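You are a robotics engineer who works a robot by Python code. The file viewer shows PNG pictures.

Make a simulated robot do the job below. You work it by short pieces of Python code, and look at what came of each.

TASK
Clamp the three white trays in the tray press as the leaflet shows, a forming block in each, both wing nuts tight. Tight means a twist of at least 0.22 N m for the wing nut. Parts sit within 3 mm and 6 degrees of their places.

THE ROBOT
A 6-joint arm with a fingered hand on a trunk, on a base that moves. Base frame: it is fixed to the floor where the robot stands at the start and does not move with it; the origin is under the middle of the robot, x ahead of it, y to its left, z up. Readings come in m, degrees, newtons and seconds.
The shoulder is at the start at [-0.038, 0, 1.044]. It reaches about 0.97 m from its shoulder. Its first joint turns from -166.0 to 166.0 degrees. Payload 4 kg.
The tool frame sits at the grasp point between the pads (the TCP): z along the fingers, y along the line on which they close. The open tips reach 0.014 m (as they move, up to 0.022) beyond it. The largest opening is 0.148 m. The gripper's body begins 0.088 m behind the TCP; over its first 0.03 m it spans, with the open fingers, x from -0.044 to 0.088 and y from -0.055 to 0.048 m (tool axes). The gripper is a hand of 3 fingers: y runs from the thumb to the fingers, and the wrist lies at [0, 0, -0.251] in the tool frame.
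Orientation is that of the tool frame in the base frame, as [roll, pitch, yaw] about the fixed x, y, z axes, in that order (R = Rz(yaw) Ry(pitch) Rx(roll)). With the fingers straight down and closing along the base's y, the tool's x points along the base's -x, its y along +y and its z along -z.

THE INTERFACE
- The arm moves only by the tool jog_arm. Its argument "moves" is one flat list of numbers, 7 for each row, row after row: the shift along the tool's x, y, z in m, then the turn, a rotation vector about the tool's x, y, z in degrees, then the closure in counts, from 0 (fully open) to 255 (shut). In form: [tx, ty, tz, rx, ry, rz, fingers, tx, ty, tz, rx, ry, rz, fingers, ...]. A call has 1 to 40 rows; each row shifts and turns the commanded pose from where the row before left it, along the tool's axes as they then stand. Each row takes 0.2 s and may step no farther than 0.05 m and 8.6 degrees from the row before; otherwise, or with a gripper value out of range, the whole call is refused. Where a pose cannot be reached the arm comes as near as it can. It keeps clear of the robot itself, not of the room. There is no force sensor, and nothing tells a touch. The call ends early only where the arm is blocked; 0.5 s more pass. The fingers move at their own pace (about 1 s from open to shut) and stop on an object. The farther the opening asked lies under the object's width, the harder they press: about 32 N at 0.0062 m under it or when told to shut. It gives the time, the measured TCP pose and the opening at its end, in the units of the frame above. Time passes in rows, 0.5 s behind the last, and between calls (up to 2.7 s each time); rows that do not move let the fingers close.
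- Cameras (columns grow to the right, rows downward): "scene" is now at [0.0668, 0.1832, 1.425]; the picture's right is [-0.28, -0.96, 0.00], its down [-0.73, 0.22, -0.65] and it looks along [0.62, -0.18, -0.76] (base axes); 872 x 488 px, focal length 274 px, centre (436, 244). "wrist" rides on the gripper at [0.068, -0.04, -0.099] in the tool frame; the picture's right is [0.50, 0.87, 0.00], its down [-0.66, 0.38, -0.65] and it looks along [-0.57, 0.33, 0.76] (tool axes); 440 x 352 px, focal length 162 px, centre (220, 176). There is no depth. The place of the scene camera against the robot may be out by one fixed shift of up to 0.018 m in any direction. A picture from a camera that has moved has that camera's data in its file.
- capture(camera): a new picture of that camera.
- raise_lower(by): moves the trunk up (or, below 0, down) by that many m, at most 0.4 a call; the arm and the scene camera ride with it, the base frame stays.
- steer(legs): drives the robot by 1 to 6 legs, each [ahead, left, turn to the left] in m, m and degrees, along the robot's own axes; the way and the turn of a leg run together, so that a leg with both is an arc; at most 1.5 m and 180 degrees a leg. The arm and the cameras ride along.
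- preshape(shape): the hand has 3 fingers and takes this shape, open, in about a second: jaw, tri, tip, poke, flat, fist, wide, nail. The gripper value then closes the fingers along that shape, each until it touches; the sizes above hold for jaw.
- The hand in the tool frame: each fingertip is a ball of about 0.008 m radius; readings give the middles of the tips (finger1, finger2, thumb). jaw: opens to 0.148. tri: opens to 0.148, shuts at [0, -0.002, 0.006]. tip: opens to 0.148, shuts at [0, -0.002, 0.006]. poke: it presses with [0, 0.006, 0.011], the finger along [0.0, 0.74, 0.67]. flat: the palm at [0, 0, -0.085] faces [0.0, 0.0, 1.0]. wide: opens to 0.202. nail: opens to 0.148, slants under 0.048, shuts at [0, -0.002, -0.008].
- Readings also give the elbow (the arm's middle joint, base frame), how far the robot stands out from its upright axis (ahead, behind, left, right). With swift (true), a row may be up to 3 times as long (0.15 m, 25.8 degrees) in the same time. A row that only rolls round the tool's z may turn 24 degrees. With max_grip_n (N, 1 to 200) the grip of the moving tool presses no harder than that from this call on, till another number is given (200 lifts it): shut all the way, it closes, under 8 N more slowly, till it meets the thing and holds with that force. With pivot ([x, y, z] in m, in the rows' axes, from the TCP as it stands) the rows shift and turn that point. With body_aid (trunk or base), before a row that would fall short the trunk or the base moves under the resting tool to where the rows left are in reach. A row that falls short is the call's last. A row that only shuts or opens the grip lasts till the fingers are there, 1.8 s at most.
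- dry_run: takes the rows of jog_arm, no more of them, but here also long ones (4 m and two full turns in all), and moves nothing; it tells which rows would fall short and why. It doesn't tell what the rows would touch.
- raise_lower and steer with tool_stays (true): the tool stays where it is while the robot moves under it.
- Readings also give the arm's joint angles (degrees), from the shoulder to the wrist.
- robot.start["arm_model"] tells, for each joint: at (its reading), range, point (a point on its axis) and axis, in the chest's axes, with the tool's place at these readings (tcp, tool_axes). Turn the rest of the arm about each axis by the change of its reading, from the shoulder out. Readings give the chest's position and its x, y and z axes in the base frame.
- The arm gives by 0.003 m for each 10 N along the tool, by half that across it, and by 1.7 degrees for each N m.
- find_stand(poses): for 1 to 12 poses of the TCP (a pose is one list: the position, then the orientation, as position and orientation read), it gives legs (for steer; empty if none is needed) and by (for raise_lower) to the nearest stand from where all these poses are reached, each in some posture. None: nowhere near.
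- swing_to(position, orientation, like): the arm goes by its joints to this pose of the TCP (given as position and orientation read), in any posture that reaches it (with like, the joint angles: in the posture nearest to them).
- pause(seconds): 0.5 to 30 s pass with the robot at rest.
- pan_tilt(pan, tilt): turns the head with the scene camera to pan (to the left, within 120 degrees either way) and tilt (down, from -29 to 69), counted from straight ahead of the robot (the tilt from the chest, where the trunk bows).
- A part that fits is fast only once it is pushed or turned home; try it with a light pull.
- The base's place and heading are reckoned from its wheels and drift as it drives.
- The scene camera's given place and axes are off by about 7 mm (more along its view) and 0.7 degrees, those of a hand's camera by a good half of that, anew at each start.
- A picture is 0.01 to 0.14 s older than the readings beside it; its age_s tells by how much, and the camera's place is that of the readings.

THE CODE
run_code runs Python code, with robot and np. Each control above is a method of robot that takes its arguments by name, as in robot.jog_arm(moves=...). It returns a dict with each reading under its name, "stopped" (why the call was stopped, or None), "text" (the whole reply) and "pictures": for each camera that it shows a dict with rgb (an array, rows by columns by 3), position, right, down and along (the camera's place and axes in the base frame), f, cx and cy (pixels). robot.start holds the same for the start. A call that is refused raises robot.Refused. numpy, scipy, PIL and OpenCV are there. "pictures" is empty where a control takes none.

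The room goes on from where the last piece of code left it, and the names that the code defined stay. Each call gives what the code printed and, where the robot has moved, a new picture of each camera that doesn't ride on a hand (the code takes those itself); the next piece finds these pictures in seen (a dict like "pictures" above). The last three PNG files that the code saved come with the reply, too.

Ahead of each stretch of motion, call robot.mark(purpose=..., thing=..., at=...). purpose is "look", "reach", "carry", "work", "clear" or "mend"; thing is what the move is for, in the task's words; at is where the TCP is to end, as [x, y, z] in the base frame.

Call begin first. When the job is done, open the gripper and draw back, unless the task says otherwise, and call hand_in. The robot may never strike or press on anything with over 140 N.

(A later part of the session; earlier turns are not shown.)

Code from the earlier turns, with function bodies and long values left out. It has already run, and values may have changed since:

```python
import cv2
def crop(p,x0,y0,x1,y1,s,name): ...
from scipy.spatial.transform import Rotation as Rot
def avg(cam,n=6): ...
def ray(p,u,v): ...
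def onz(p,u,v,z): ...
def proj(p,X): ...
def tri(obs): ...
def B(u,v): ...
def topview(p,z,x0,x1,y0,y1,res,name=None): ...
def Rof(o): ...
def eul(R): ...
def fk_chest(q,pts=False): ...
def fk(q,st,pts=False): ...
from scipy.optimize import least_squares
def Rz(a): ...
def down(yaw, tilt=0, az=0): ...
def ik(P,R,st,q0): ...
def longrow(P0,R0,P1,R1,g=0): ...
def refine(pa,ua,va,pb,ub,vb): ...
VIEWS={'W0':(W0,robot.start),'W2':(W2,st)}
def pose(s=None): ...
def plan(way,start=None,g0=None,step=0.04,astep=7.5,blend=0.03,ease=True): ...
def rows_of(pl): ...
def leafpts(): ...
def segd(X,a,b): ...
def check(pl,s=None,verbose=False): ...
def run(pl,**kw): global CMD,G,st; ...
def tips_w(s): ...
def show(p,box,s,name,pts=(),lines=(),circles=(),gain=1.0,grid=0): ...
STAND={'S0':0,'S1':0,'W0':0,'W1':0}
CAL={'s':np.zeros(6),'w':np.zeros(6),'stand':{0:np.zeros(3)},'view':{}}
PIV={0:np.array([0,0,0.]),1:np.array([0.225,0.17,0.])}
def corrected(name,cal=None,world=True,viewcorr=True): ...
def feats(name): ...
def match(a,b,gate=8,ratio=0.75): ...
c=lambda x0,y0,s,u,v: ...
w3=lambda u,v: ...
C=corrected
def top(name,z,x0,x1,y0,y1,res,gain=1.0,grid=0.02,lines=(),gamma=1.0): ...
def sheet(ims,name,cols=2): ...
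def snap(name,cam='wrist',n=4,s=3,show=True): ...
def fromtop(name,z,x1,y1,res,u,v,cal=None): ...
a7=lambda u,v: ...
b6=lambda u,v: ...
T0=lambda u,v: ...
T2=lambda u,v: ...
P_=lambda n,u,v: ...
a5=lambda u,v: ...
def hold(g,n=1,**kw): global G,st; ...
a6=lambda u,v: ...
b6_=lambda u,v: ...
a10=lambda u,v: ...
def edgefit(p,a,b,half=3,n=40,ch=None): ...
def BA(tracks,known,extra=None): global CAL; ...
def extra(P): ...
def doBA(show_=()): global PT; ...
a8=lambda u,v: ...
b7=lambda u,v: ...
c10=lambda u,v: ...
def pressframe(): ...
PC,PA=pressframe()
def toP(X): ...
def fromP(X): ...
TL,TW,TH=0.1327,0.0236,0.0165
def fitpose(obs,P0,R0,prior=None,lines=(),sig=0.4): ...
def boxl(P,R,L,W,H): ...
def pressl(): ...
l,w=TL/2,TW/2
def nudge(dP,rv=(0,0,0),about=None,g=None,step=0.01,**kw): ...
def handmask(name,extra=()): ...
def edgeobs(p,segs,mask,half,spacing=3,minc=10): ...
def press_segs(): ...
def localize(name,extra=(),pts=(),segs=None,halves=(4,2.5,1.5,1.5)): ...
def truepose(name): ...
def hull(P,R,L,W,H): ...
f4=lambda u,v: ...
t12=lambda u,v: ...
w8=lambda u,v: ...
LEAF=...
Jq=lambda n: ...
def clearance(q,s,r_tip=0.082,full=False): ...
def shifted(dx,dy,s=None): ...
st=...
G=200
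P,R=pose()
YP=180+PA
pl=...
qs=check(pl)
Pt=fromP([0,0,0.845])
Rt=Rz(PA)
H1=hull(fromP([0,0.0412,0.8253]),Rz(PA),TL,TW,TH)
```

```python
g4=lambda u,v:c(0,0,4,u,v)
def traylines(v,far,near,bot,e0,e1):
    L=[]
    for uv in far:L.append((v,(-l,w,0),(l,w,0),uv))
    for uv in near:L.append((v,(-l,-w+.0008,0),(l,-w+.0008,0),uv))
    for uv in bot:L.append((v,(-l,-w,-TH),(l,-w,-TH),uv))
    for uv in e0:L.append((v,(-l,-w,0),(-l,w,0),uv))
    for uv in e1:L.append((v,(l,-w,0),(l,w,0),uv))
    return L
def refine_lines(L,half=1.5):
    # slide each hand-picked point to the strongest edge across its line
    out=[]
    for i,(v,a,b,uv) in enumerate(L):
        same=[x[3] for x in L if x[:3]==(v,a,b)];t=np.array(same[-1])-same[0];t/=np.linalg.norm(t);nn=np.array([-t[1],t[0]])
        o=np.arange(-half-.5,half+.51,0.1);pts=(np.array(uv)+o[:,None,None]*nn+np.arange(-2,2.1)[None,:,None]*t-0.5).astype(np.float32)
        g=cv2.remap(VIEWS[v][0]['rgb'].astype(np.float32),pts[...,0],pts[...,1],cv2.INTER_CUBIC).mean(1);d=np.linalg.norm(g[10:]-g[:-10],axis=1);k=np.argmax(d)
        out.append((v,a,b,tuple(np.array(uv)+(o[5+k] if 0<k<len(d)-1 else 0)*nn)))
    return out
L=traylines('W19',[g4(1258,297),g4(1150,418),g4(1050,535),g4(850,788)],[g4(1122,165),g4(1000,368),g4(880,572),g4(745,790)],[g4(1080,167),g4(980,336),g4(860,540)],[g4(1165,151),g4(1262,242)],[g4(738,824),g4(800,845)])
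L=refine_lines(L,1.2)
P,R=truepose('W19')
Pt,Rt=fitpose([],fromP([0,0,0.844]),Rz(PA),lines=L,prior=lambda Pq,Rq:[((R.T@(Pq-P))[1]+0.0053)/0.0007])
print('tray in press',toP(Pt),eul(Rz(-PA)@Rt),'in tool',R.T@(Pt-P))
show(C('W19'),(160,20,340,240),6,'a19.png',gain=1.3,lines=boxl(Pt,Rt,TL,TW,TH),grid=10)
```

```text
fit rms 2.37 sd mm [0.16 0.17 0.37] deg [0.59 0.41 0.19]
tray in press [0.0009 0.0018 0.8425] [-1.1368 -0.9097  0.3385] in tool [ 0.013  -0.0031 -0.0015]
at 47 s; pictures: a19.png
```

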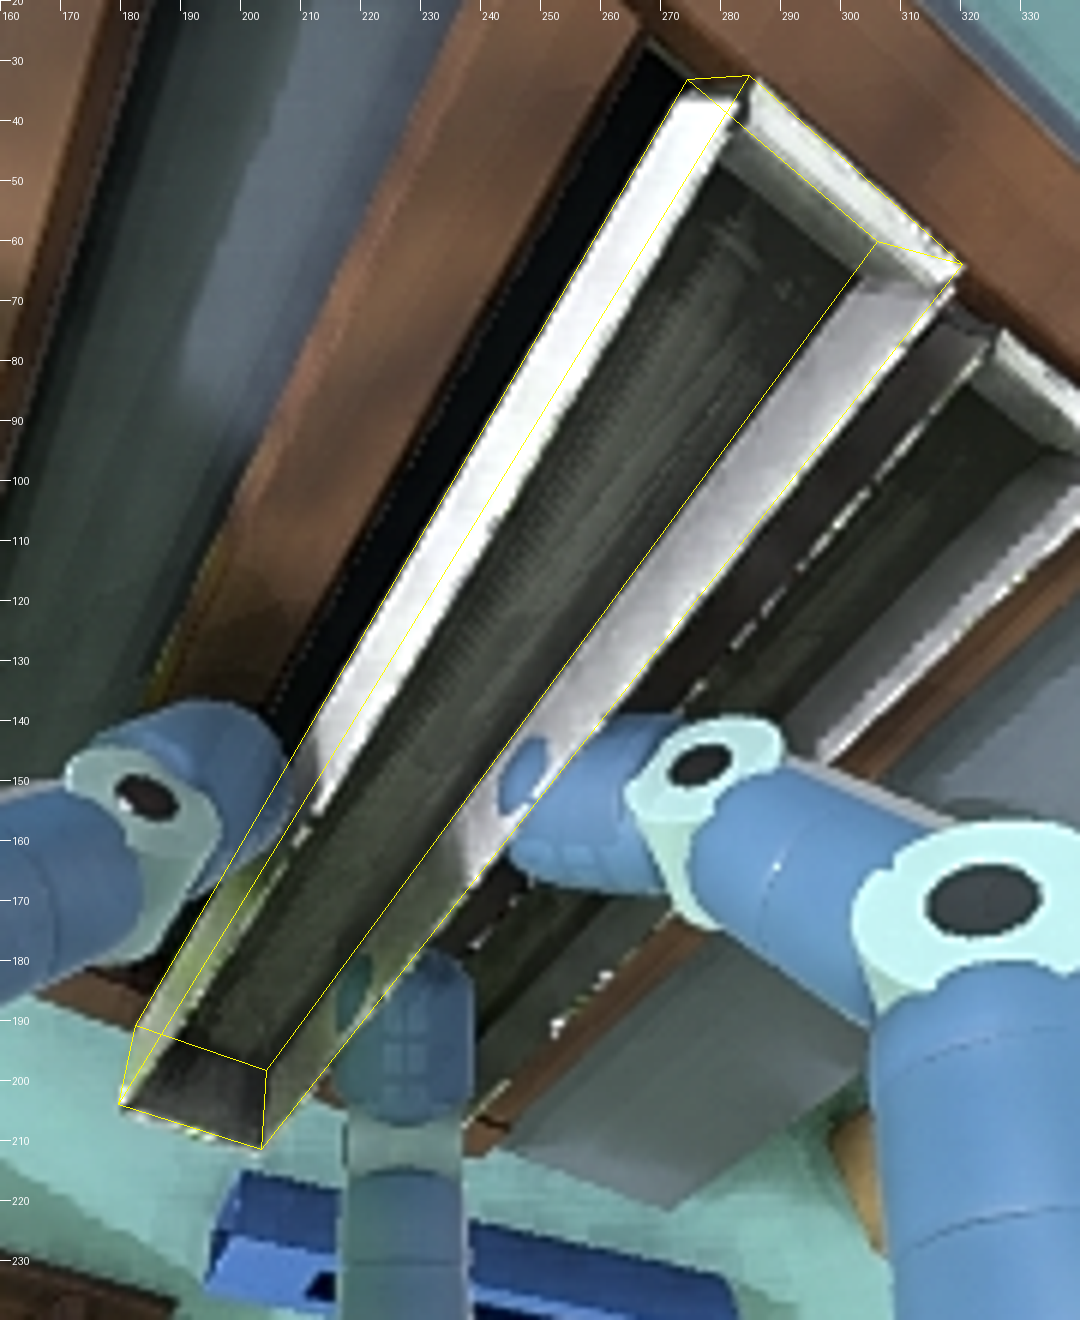

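```python
P19,R19=truepose('W19');inh=(R19.T@(Pt-P19),R19.T@Rt)
nudge(Rz(PA)@[-0.0009,-0.0017,-0.0105],Rz(PA)@[0.5,0.8,-0.3],about=Pt,step=0.005)
W20=snap('W20',show=False)
localize('W20',[hull(Pt-[0,0,.01],Rt,TL,TW,TH),H1])
P,R=truepose('W20');Pt2=P+R@inh[0];Rt2=R@inh[1];print(toP(Pt2),eul(Rz(-PA)@Rt2),P)
show(C('W20'),(120,0,400,240),5,'a20.png',lines=pressl()[3:]+boxl(Pt2,Rt2,TL,TW,TH)[:1],gain=1.3,grid=10)
```

```text
t 48.0 pos [0.5277 0.3047 0.8334] ori [179.9, -0.2, 176.9] err mm [-0.1  0.   1.1] deg [-0.22 -0.29 -0.1 ] open 0.0317 tips [[0.0176, 0.0129, 0.0055], [-0.0184, 0.0132, 0.0059], [-0.0002, -0.0236, 0.006]] q [-22.9, 37.3, 0.0, 134.9, -18.2, 4.7, -45.7]
W20 corr mm [-0.1 -1.1 -0.2] deg [-0.01  0.07  0.03] n [49 27 25 28 36 42  2 31] med 0.16 sd [0.28 0.22 0.18]
[-0.0005  0.0002  0.8346] [-0.7521 -0.3587 -0.1218] [0.5274 0.3036 0.8331]
at 48 s; pictures: scene, a20.png
```

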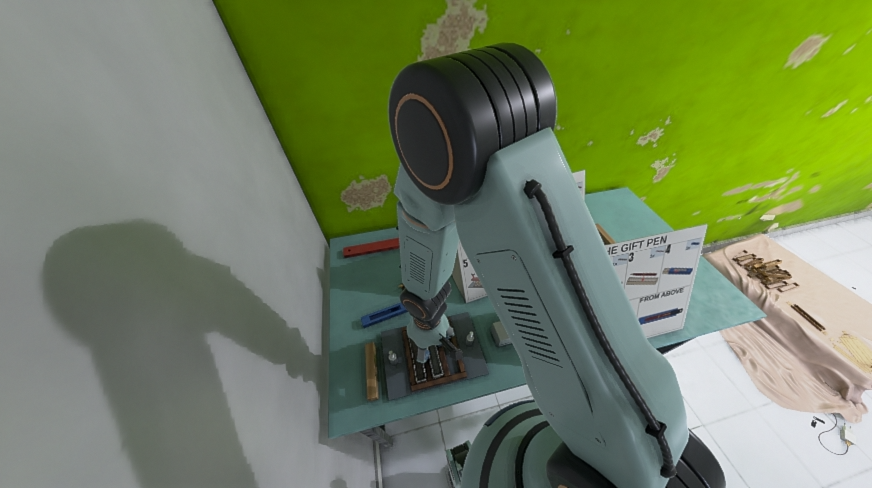

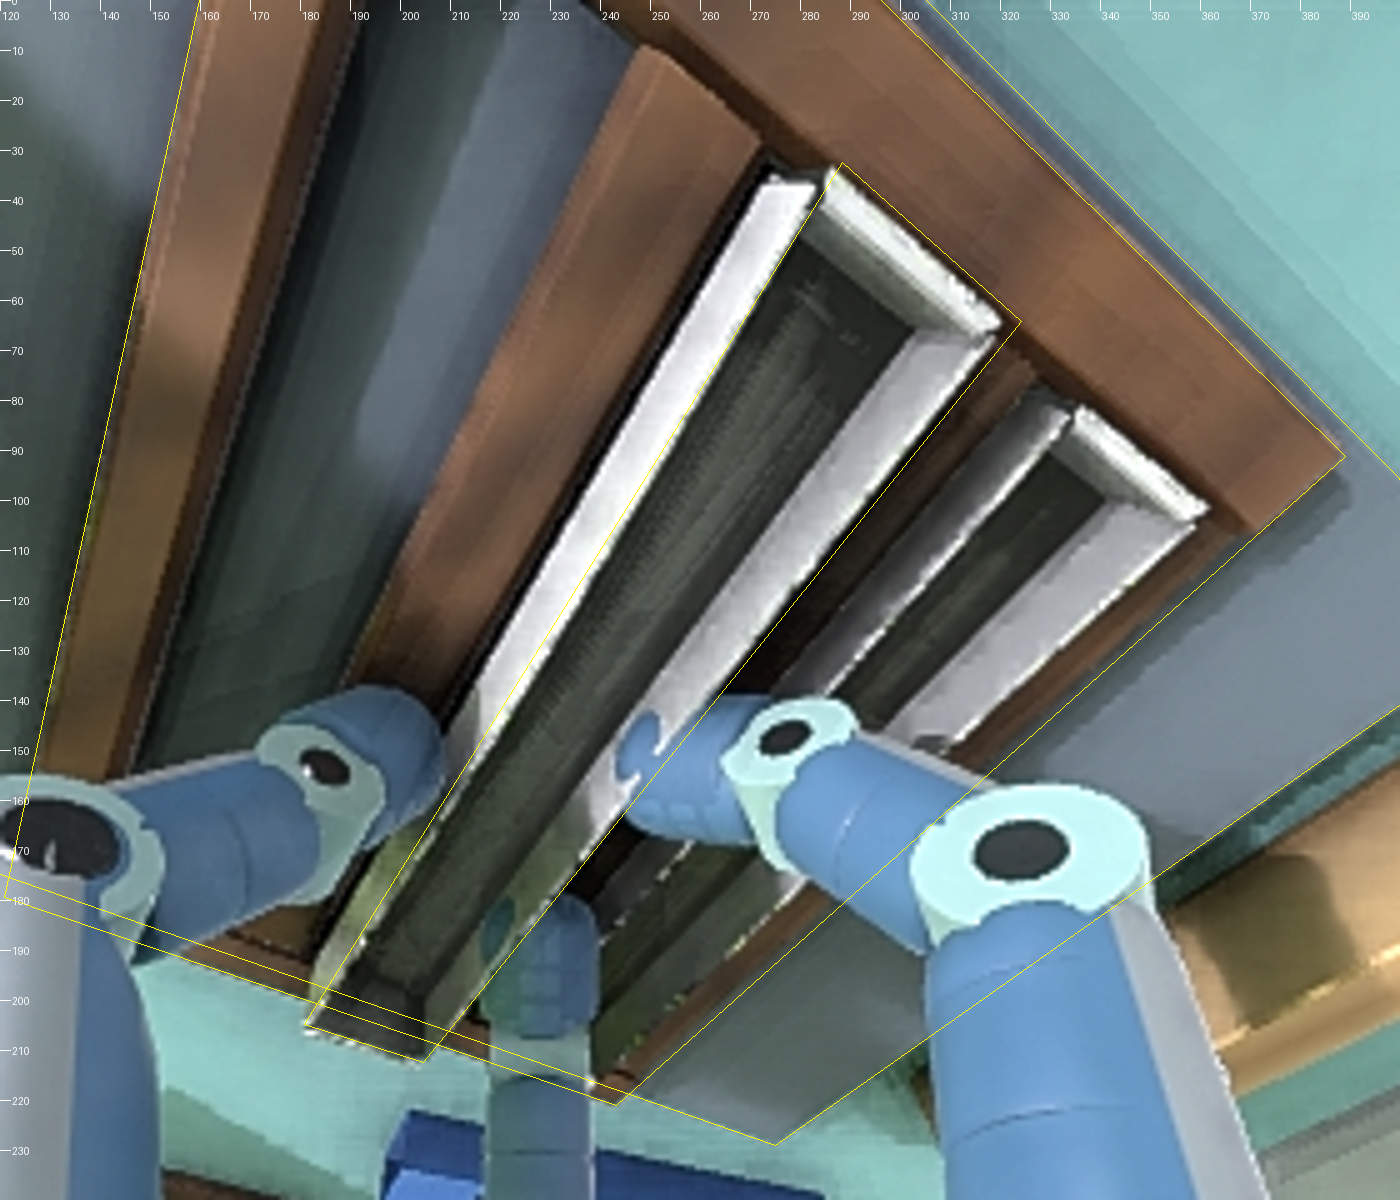

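```python
def camT(p):
    A=np.stack([p['right'],p['down'],p['along']],1);U,_,Vt=np.linalg.svd(A);return np.array(p['position']),U@Vt
ms=[]
for n in ('W0','W2','W3','W4','W5','W7','W8','W13','W14','W17','W19','W20'):
    P,R=pose(VIEWS[n][1]);cp,cA=camT(VIEWS[n][0]);ms.append(np.r_[R.T@(cp-P),Rot.from_matrix(R.T@cA).as_rotvec()])
ms=np.array(ms);print(ms);MT=np.median(ms,0);MP,MR=MT[:3],Rot.from_rotvec(MT[3:]).as_matrix()
def truepose(name):
    cp,cA=camT(C(name));A0=cA@Rot.from_rotvec(CAL['w'][3:]).as_matrix().T;p0=cp-A0@CAL['w'][:3];R=A0@MR.T
    return p0-R@MP,R
P19,R19=truepose('W19');inh=(R19.T@(Pt-P19),R19.T@Rt);print(inh[0])
P,R=truepose('W20');Pt2=P+R@inh[0];Rt2=R@inh[1];print(toP(Pt2),eul(Rz(-PA)@Rt2),P)
```

```text
[[ 0.0693 -0.0383 -0.0984 -0.6442 -0.3708  0.9996]
 [ 0.0695 -0.0392 -0.0986 -0.6474 -0.3739  1.0015]
 [ 0.0704 -0.0403 -0.0988 -0.6466 -0.3715  1.0008]
 [ 0.0695 -0.0412 -0.098  -0.6456 -0.3731  1.0008]
 [ 0.0696 -0.0399 -0.098  -0.6437 -0.3724  0.9999]
 [ 0.0703 -0.0372 -0.0976 -0.646  -0.3756  1.0006]
 [ 0.0695 -0.0392 -0.0974 -0.6447 -0.372   1.0009]
 [ 0.0683 -0.04   -0.1001 -0.645  -0.3734  0.9979]
 [ 0.0682 -0.0373 -0.0986 -0.6457 -0.3697  1.0005]
 [ 0.0713 -0.0418 -0.0987 -0.6455 -0.373   1.0021]
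 [ 0.0697 -0.0375 -0.0997 -0.6458 -0.3703  1.0042]
 [ 0.0693 -0.0379 -0.0986 -0.6415 -0.375   1.0023]]
[ 0.0127 -0.0049 -0.0004]
[ 0.0001 -0.0008  0.8334] [-1.0932 -0.4751 -0.126 ] [0.5277 0.3044 0.8329]
at 48 s; pictures: none, as the robot has not moved
```

```python
nudge(Rz(PA)@[0,0.0004,-0.002])
robot.mark(purpose='clear',thing='second white tray',at=[0.528,0.304,0.87])
hold(182,3)
W21=snap('W21',n=2,show=False);W21=snap('W21',show=False)
Pt=fromP([0,0,0.8253]);Rt=Rz(PA)
localize('W21',[hull(Pt,Rt,TL,TW,TH),H1])
show(C('W21'),(120,0,400,240),5,'a21.png',lines=pressl()[3:]+boxl(Pt,Rt,TL,TW,TH)[:1]+boxl(fromP([0,0.042,0.8253]),Rt,TL,TW,TH)[:1],gain=1.3,grid=10)
```

```text
t 48.5 pos [0.5277 0.3048 0.8332] ori [-180.0, -0.1, 176.9] err mm [-0.  -0.3  1.8] deg [-0.11 -0.09  0.  ] open 0.0323 tips [[0.0201, 0.0119, 0.006], [-0.0181, 0.0135, 0.0043], [-0.0002, -0.0236, 0.006]] q [-23.0, 37.3, 0.0, 134.9, -20.0, 4.7, -43.8]
t 50.2 stopped None pos [0.5273, 0.3051, 0.8332] [179.8, -0.5, 176.7] open 0.045 tips [[0.0239, 0.0152, 0.0046], [-0.023, 0.0152, 0.0053], [-0.0004, -0.0289, 0.0049]]
W21 corr mm [-1.  -0.3 -0.9] deg [-0.08  0.04  0.12] n [49 24 19 28 36 41 11 29] med 0.18 sd [0.28 0.22 0.18]
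at 50 s; pictures: scene, a21.png
```

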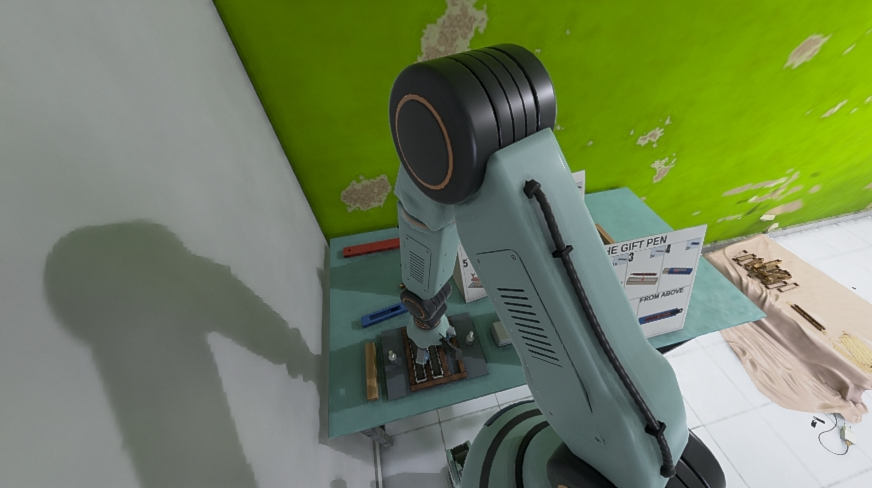

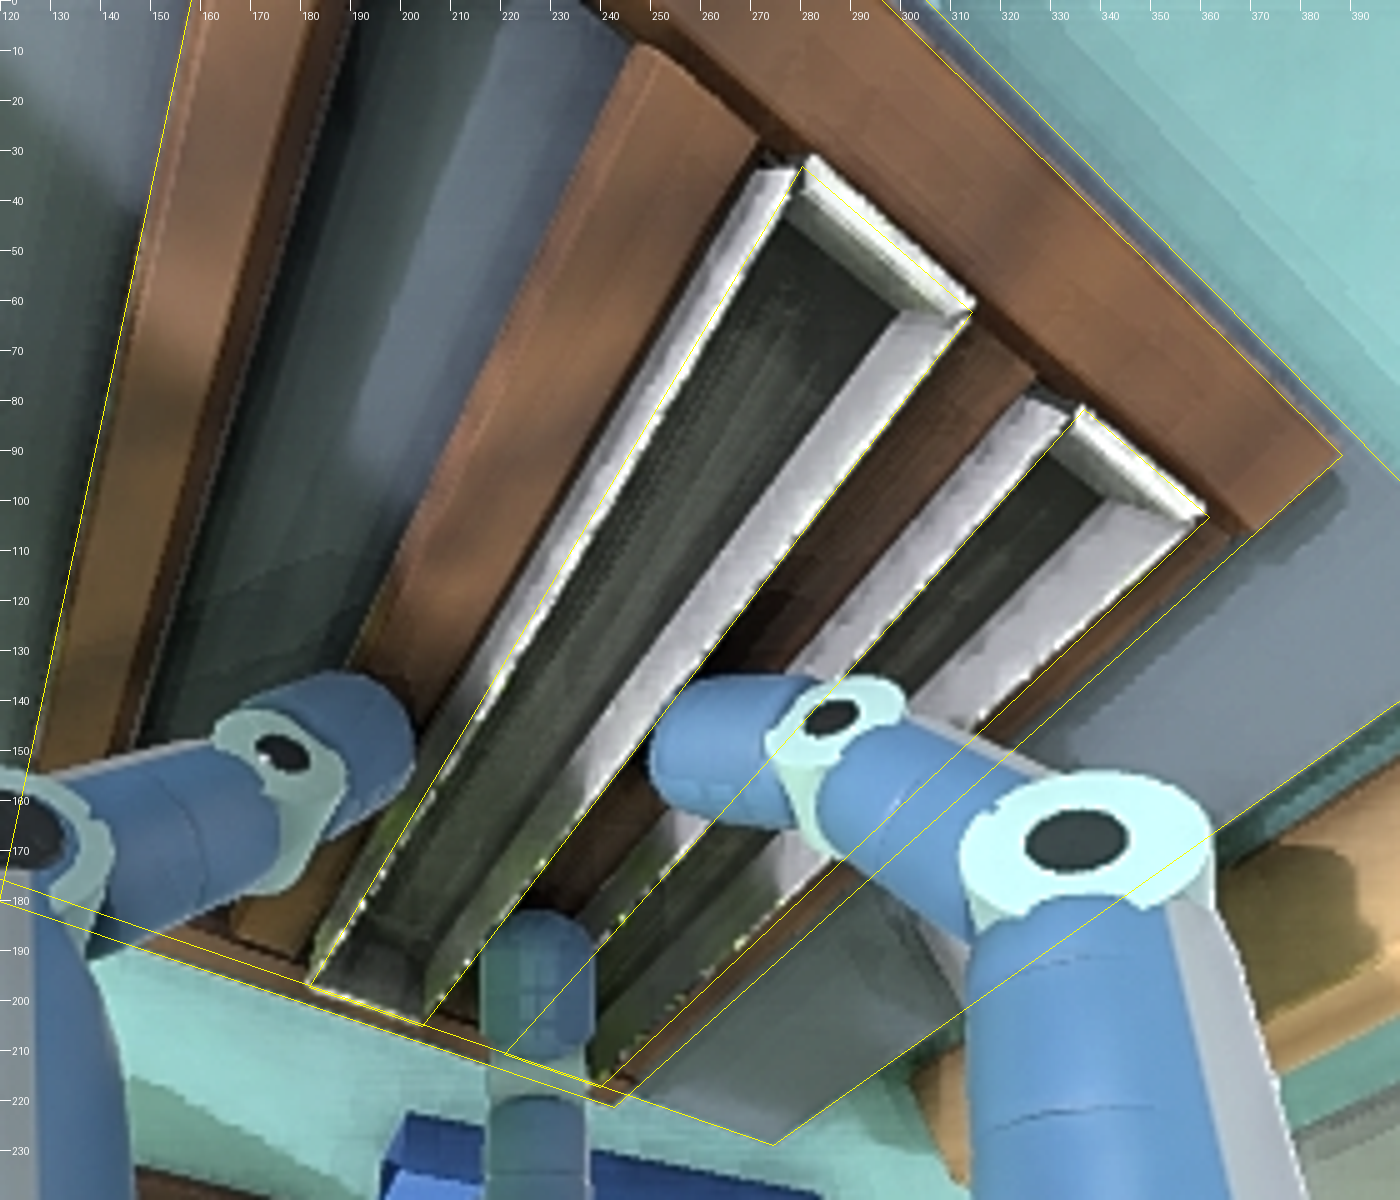

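```python
P0,R0=pose()
def dry(way,dx=0,dy=0):
    P,R=pose();rows=[]
    for Pn,Rn in way:
        Pn=np.array(Pn)-[dx,dy,0];rows+=longrow(P,R,Pn,Rn,G);P,R=Pn,Rn
    return robot.dry_run(moves=[float(x) for x in rows])['text'].split('\n')[0][:300]
for k,P in dict(R=[0.495,0.265,0.83],Rhi=[0.495,0.265,1.0],L=[0.517,0.35,0.84],blk1=[0.51,0.466,0.83],blk1hi=[0.51,0.466,0.92]).items():
    print(k,dry([([0.56,0.2,0.95],down(177)),(P,down(177))],0,-0.2))
for dy in (-0.17,-0.2,-0.24):
    s=shifted(0.003,dy)
    for yy in (-0.126,-0.104):
        for tilt in (0,-3):
            q,e=ik(np.array([0.9065,yy,0.8145]),down(89,tilt,0),s,[8,70,0,45,0,60,-7]);print(dy,yy,tilt,q.round(0),round(e,3),clearance(q,s,0.037,True))
# the belly, from the wrist picture at this stand
for uv in [(1118,50),(1130,105),(1170,155),(1240,192),(1310,200)]:
    o,d=ray(C('W2'),*w3(*uv));ax=np.array([0.207,0.17]);t=((ax-o[:2])@d[:2])/(d[:2]@d[:2]);X=o+t*d;print(X,np.linalg.norm(X[:2]-ax))
```

```text
R every row is in reach
Rhi every row is in reach
L every row is in reach
blk1 every row is in reach
blk1hi every row is in reach
-0.17 -0.126 0 [ 10.  76.   0.  39.   1.  61. -10.] 0.0 ('fore', 0.016, 0.01)
-0.17 -0.126 -3 [10. 81.  0. 28.  0. 70. -9.] 0.0 ('fore0', 0.003, -0.003)
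-0.17 -0.104 0 [ 9. 75.  0. 41.  1. 60. -8.] 0.0 ('fore', 0.019, 0.011)
-0.17 -0.104 -3 [ 9. 79.  0. 32.  0. 68. -7.] 0.0 ('fore0', 0.008, -0.002)
-0.2 -0.126 0 [ 8. 74.  0. 42.  1. 60. -7.] 0.0 ('fore', 0.019, 0.01)
-0.2 -0.126 -3 [ 8. 79.  0. 33.  0. 68. -7.] 0.0 ('fore0', 0.009, -0.003)
-0.2 -0.104 0 [ 6. 74.  0. 44.  1. 59. -5.] 0.0 ('fore', 0.021, 0.011)
-0.2 -0.104 -3 [ 6. 78.  0. 35.  0. 66. -5.] 0.0 ('fore0', 0.012, -0.002)
-0.24 -0.126 0 [ 5. 73.  0. 45.  0. 58. -4.] 0.0 ('fore', 0.02, 0.01)
-0.24 -0.126 -3 [ 5. 77.  0. 36.  0. 66. -4.] 0.0 ('fore0', 0.013, -0.003)
-0.24 -0.104 0 [ 3. 73.  0. 46.  0. 58. -2.] 0.0 ('fore', 0.022, 0.011)
-0.24 -0.104 -3 [ 3. 77.  0. 37.  0. 65. -2.] 0.0 ('fore0', 0.015, -0.002)
[0.2554 0.2039 0.6673] 0.059086048050374894
[0.2888 0.2168 0.7192] 0.09426938700401438
[0.3176 0.2228 0.7962] 0.12250298776257379
[0.333  0.2242 0.8729] 0.1371480628499221
[0.3319 0.2241 0.9157] 0.13613867987185438
at 50 s; pictures: scene
```

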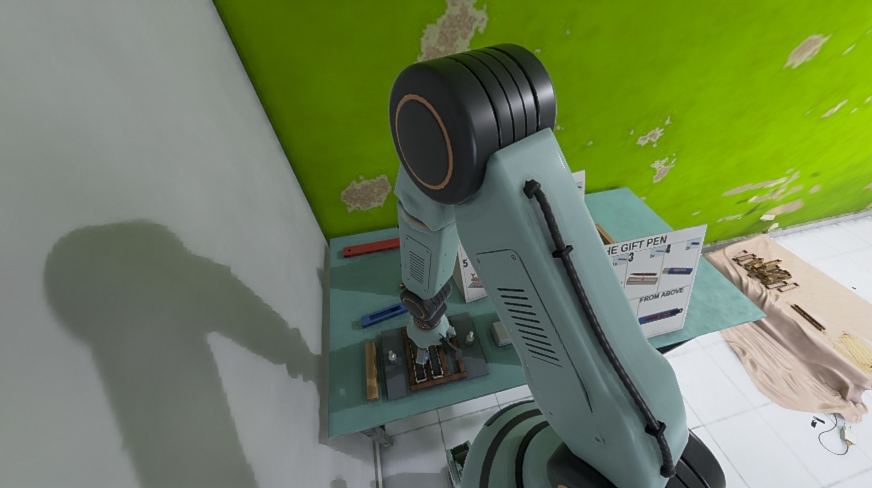

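```python
print([ (n,VIEWS[n][1]['chest position'],VIEWS[n][1]['chest axes'][0]) for n in ('W2','W7','W18','W21')])
P,R=pose()
pl=plan([(P+[0,0,0.035],R,182),([0.56,0.305,0.97],down(160),170),([0.68,0.27,1.10],down(115),155),([0.76,0.22,1.135],down(89),155)],step=0.045,blend=0.04)
check(pl);print(robot.dry_run(moves=rows_of(pl))['text'][:200])
robot.mark(purpose='reach',thing='third white tray',at=[0.906,-0.104,0.815])
run(pl)
st=robot.steer(legs=[[0.01,-0.2,0]]);print(st['text'])
CURSTAND=2;PIV[2]=np.array([st['robot x, y, heading'][0],st['robot x, y, heading'][1],0]);CAL['stand'][2]=np.zeros(3)
W22=snap('W22');S22=snap('S22','scene',show=False)
```

```text
[('W2', [0.191, 0.1701, 1.1701], [0.9976, 0.0019, -0.0697]), ('W7', [0.1908, 0.1701, 1.17], [0.9976, 0.0019, -0.0695]), ('W18', [0.1893, 0.1715, 1.1704], [0.9976, 0.002, -0.0692]), ('W21', [0.1888, 0.1703, 1.1707], [0.9976, 0.002, -0.069])]
rows 14 ik err 0.0 leaflet clearance ('f2t', 0.049, array([0.736, 0.235, 1.124])) q end [-5. 24.  0. 84. -0. 68.  7.]
every row is in reach
fingertips at the last pose, as now bent (base frame): [[0.776, 0.243, 1.126], [0.776, 0.196, 1.126], [0.732, 0.22, 1.126]]
t 53.4 pos [0.76   0.22   1.1298] ori [-179.8, -0.3, 89.1] err mm [ 0.   0.  -5.2] deg [0.3  0.19 0.1 ] open 0.0562 tips [[0.0319, 0.0191, 0.0049], [-0.0313, 0.0179, 0.006], [0.0003, -0.0362, 0.0062]] q [-5.1, 24.4, 0.0, 84.3, -0.1, 67.6, 6.1]
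clock: 56.1
position: [0.7723, 0.02, 1.1314]
orientation: [-179.8, -0.2, 89.6]
opening: 0.0562
shape: jaw
fingertips: [[0.0319, 0.0191, 0.0049], [-0.0313, 0.0179, 0.006], [0.0003, -0.0362, 0.0062]]
joint angles: [-5.2, 24.4, 0.0, 84.3, -0.1, 67.5, 6.1]
elbow: [0.4419, -0.0133, 1.4801]
trunk travel left (down, up): [-0.316, 0.001]
robot x, y, heading: [0.2356, -0.0336, 0.5]
stands out: [0.585, 0.26, 0.352, 0.26]
chest position: [0.2013, -0.0332, 1.1712]
chest axes: [[0.9976, 0.0073, -0.0695], [-0.0073, 1.0, 0.0003], [0.0695, 0.0002, 0.9976]]
head pan, tilt: [-16.5, 49.7]
at 56 s; pictures: scene, W22.png
```

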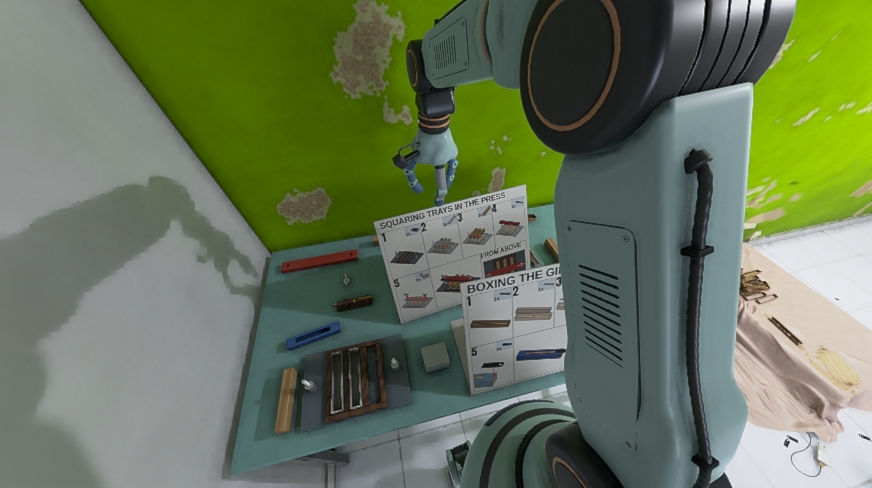

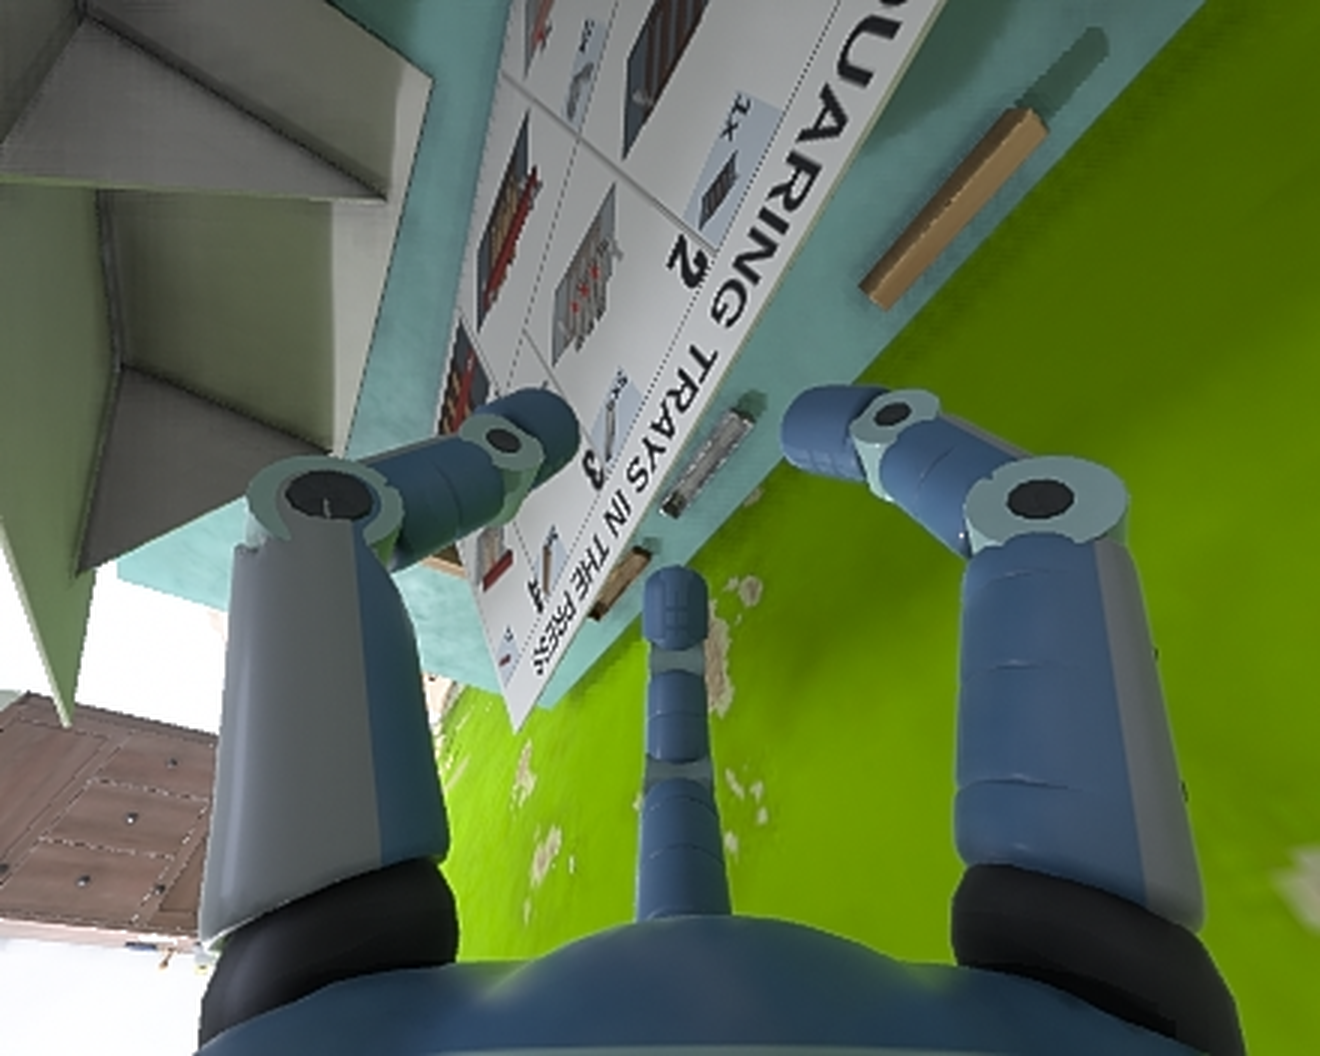

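```python
def fitstand(k,sname,refs=('S0','S2'),wname=None):
    obs=[]
    for r in refs:
        pass
    # 3D points from the reference views, matched into the new picture
    ka,da=feats('S2');kb,db=feats('S0');kc,dc=feats(sname);bf=cv2.BFMatcher()
    m1={m.queryIdx:m.trainIdx for m,n in bf.knnMatch(da,db,k=2) if m.distance<0.75*n.distance}
    m2={m.queryIdx:m.trainIdx for m,n in bf.knnMatch(da,dc,k=2) if m.distance<0.75*n.distance}
    pa,pb,pc=C('S2'),C('S0'),C(sname)
    for i in set(m1)&set(m2):
        X,res=tri([(pa,*ka[i]),(pb,*kb[m1[i]])])
        if np.abs(res).max()<0.5 and 0.35<X[0]<1.06 and -0.7<X[1]<0.6 and 0.78<X[2]<1.5 and np.abs(proj(pc,X)-kc[m2[i]]).max()<12:obs.append((X,kc[m2[i]]))
    Xs=np.array([o[0] for o in obs]);U=np.array([o[1] for o in obs])
    def f(x):
        CAL['stand'][k]=x[:3];CAL['view'][sname]=x[3:];return np.r_[(proj(C(sname),Xs)-U).ravel()/0.5,x[3:6]/0.0006,x[6:]/0.002]
    s=least_squares(f,np.zeros(9),loss='soft_l1',x_scale=0.001);f(s.x);print('n',len(obs),'drift',s.x,'med px',np.median(np.abs(s.fun))*0.5)
fitstand(2,'S22')
def standT(k):
    if k not in CAL['stand']: return np.eye(3),np.zeros(3)
    d=CAL['stand'][k];Q=Rot.from_rotvec([0,0,d[2]]).as_matrix();return Q,PIV[k]-Q@PIV[k]+[d[0],d[1],0]
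def pose(s=None,k=None):
    s=s or st;Q,t=standT(CURSTAND if k is None else k)
    return Q@np.array(s['position'],float)+t,Q@Rof(s['orientation'])
def fk(q,s,pts=False):
    Q,t=standT(CURSTAND);Cm=Q@np.array(s['chest axes']).T;c_=Q@np.array(s['chest position'])+t
    o=fk_chest(q,pts)
    return (Cm@o[0]+c_,Cm@o[1])+((o[2]@Cm.T+c_,) if pts else ())
def mark(purpose,thing,at):
    Q,t=standT(CURSTAND);robot.mark(purpose=purpose,thing=thing,at=[round(float(x),4) for x in Q.T@(np.array(at)-t)])
def handmask(name,extra=()):
    p=C(name);s=VIEWS[name][1];P,R=truepose(name) if name[0]=='W' else pose(s,STAND[name]);m=np.zeros(p['rgb'].shape[:2],np.uint8)
    def cap(a,b,r):
        for t in np.linspace(0,1,14):
            X=a*(1-t)+b*t;z=(X-p['position'])@p['along']
            if z>0.015:
                uv=proj(p,X);k=np.linalg.norm(X-p['position'])/z
                cv2.circle(m,(int(uv[0]),int(uv[1])),int(r*p['f']/z*k**.5)+2,1,-1)
    for t,d in zip(s['fingertips'],([.866,.5],[-.866,.5],[0,-1])):
        r=np.hypot(t[0],t[1]);rk=0.040+0.36*r;T=lambda rr,z:P+R@np.array([d[0]*rr,d[1]*rr,z])
        cap(P+R@np.array(t),T(rk,-0.036),0.0135);cap(T(rk,-0.036),T(0.038,-0.09),0.014)
    if name[0]=='W':m[290:]=1
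    for poly in extra: cv2.fillConvexPoly(m,cv2.convexHull(np.round(proj(p,np.array(poly))).astype(np.int32)),1)
    return cv2.dilate(m,np.ones((5,5),np.uint8))
show(C('S22'),(260,170,560,450),4,'a22.png',lines=pressl()[3:]+[list(Q)+[Q[0]] for Q in LEAF],gain=1.3)
show(C('W22'),(140,0,360,260),5,'b22.png',lines=[list(LEAF[0][1:3])],gain=1.3,grid=10,pts=[LEAF[0][2]])
```

```text
n 130 drift [-0.0013  0.0062  0.0005  0.     -0.     -0.0007 -0.0001  0.0012 -0.    ] med px 0.12539105327377342
at 56 s; pictures: a22.png, b22.png
```

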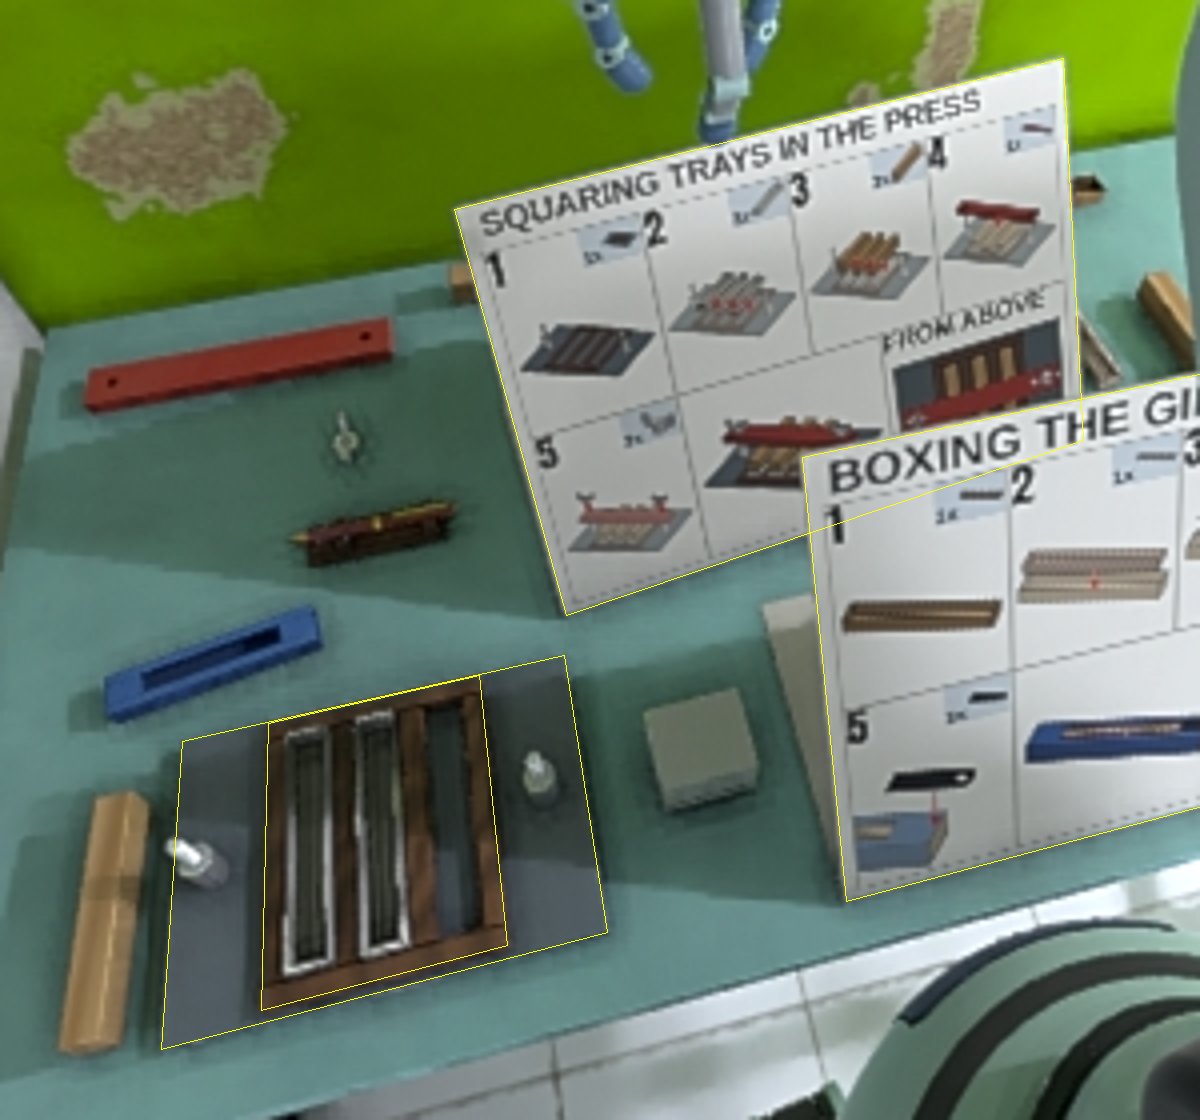

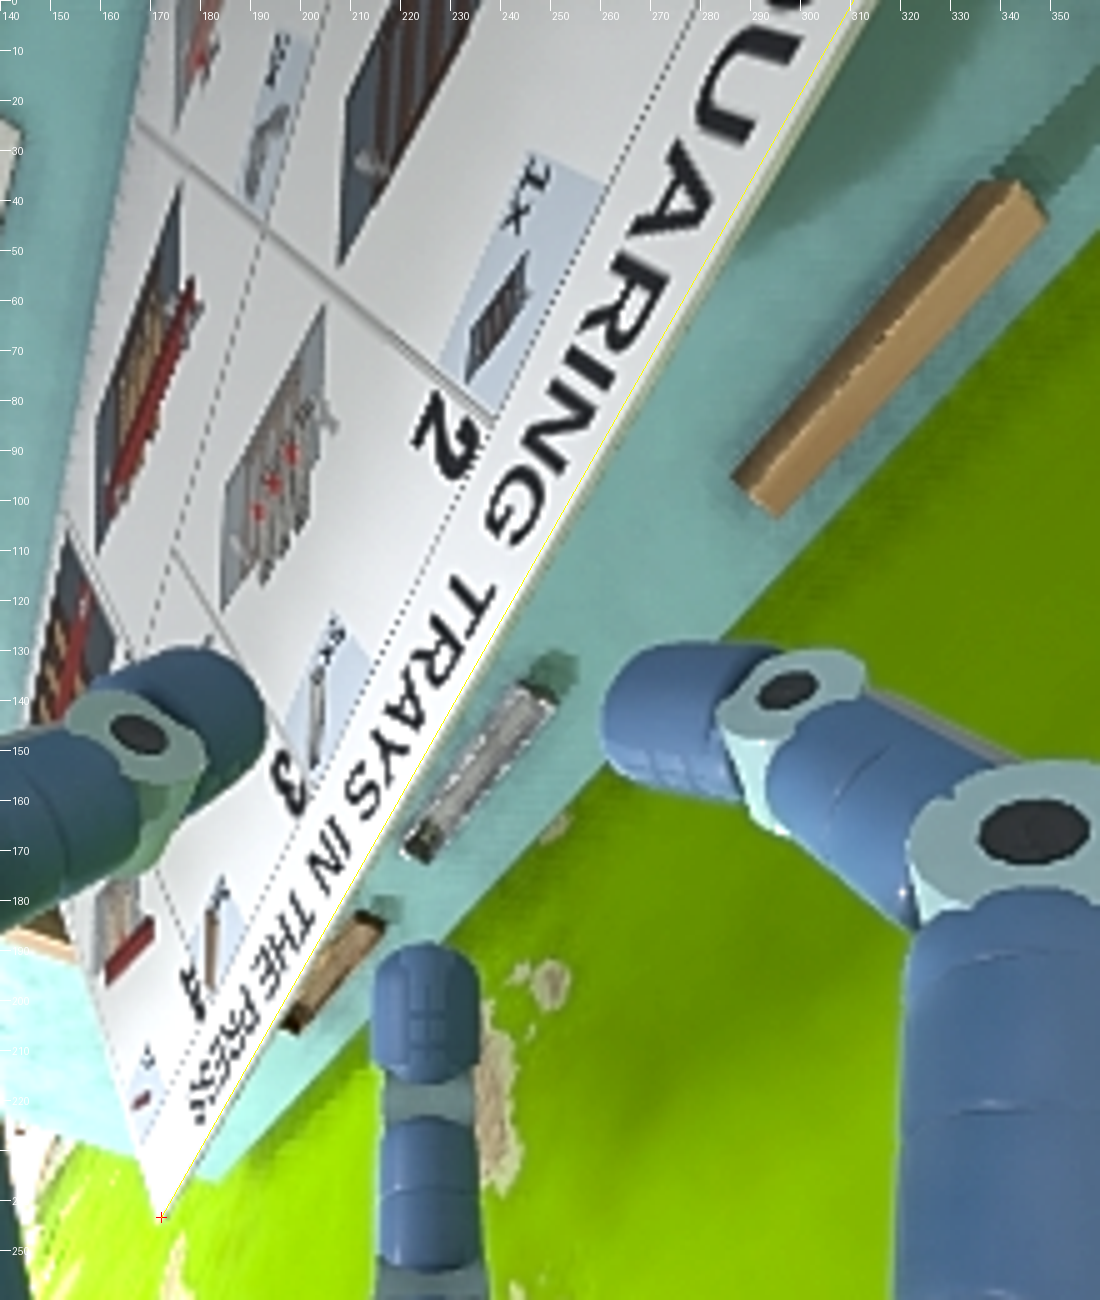

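```python
h5=lambda u,v:c(140,0,5,u,v)
t3=[onz(C('W22'),*h5(*uv),0.8155) for uv in [(525,682),(556,708),(425,865),(401,850)]];print(t3,np.mean(t3,0))
b2=[onz(C('W22'),*h5(*uv),0.83) for uv in [(1016,179),(1050,214),(777,519),(748,494)]];print(b2,np.mean(b2,0))
LP=leafpts();LP=np.vstack([LP,LP+[0.005,0,0]])
pl=plan([([0.85,-0.06,1.125],down(88.5),158),([0.888,-0.10,1.085],down(88.5),158),([0.902,-0.104,1.0],down(88.5),158),([0.9065,-0.104,0.93],down(88.5),158),([0.9065,-0.104,0.858],down(88.5),158)],step=0.035,blend=0.02)
qs=check(pl,verbose=True);print(robot.dry_run(moves=rows_of(pl))['text'][:200])
```

```text
[array([ 0.8915, -0.0592,  0.8155]), array([ 0.9159, -0.0639,  0.8155]), array([ 0.9092, -0.199 ,  0.8155]), array([ 0.8893, -0.1957,  0.8155])] [ 0.9015 -0.1294  0.8155]
[array([0.9282, 0.2016, 0.83  ]), array([0.9486, 0.2015, 0.83  ]), array([0.9409, 0.0714, 0.83  ]), array([0.9212, 0.0729, 0.83  ])] [0.9347 0.1369 0.83  ]
[0.783 0.013 1.13 ] [-4. 26.  0. 82. -0. 68.  5.] 0.0 ('f2t', 0.048)
[ 0.805 -0.011  1.129] [-1. 29.  0. 76.  0. 70.  2.] 0.0 ('tht', 0.048)
[ 0.827 -0.035  1.127] [ 1. 33.  0. 70.  0. 73.  0.] 0.0 ('tht', 0.044)
[ 0.849 -0.059  1.122] [ 3. 37.  0. 63.  0. 75. -2.] 0.0 ('tht', 0.043)
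[ 0.868 -0.079  1.106] [ 5. 42.  0. 58.  0. 76. -3.] 0.0 ('tht', 0.039)
[ 0.885 -0.096  1.085] [ 7. 47.  0. 53.  0. 77. -5.] 0.0 ('tht', 0.041)
[ 0.893 -0.101  1.056] [ 7. 50.  0. 52.  0. 75. -5.] 0.0 ('th', 0.038)
[ 0.898 -0.103  1.023] [ 7. 52.  0. 52.  0. 72. -5.] 0.0 ('th', 0.035)
[ 0.902 -0.104  0.991] [ 7. 55.  0. 52.  1. 69. -5.] 0.0 ('th', 0.046)
[ 0.905 -0.104  0.958] [ 7. 58.  0. 52.  1. 66. -5.] 0.0 ('cam', 0.047)
[ 0.906 -0.104  0.925] [ 7. 61.  0. 52.  1. 64. -5.] 0.0 ('cam', 0.055)
[ 0.906 -0.104  0.892] [ 7. 63.  0. 52.  1. 61. -5.] 0.0 ('wrist', 0.067)
[ 0.906 -0.104  0.868] [ 7. 66.  0. 51.  1. 59. -5.] 0.0 ('fore', 0.063)
[ 0.906 -0.104  0.858] [ 7. 67.  0. 51.  1. 59. -5.] 0.0 ('fore', 0.055)
rows 14 ik err 0.0 leaflet clearance ('th', 0.035, array([ 0.898, -0.103,  1.023])) q end [ 7. 67.  0. 51.  1. 59. -5.]
every row is in reach
fingertips at the last pose, as now bent (base frame): [[0.928, -0.08, 0.852], [0.926, -0.143, 0.852], [0.872, -0.111, 0.852]]
at 56 s; pictures: scene
```

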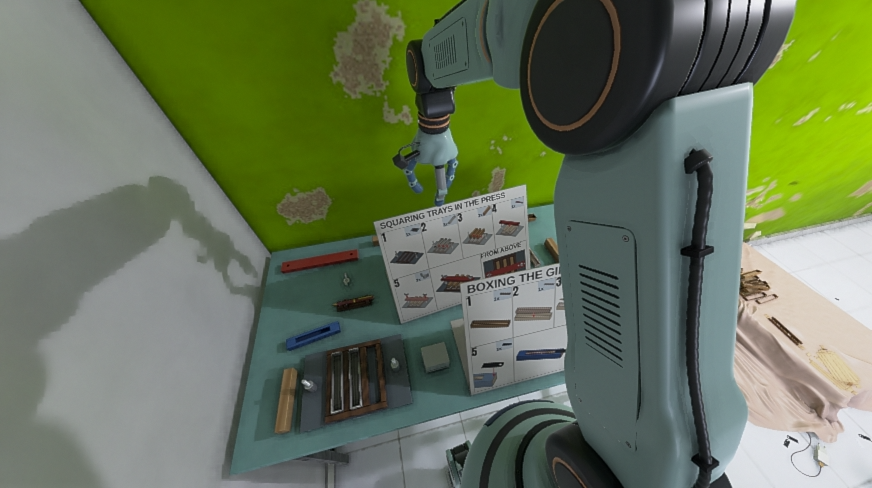

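```python
mark('reach','third white tray',[0.908,-0.106,0.815])
run(pl);W23=snap('W23');S23=snap('S23','scene',show=False)
sheet([top('W23',0.8155,0.85,0.96,-0.23,-0.03,0.00016,gain=1.2,grid=0.01)],'b23.png')
J=fk(st['joint angles'],st,True)[2]
show(C('S23'),(420,130,600,260),7,'c23.png',circles=[(J[5],0.052),(J[5]*.6+J[4]*.4,0.041)],lines=[J[3:],LEAF[0][1:3]])
```

```text
t 59.3 pos [ 0.9081 -0.1051  0.8575] ori [179.9, -0.2, 88.6] err mm [ 1.6 -1.1 -0.5] deg [ 0.2  -0.1   0.13] open 0.0563 tips [[0.0328, 0.0179, 0.0055], [-0.0313, 0.0179, 0.006], [0.0003, -0.0362, 0.0062]] q [7.0, 67.1, 0.0, 50.1, 0.8, 58.8, -5.6]
at 59 s; pictures: scene, W23.png, b23.png, c23.png
```

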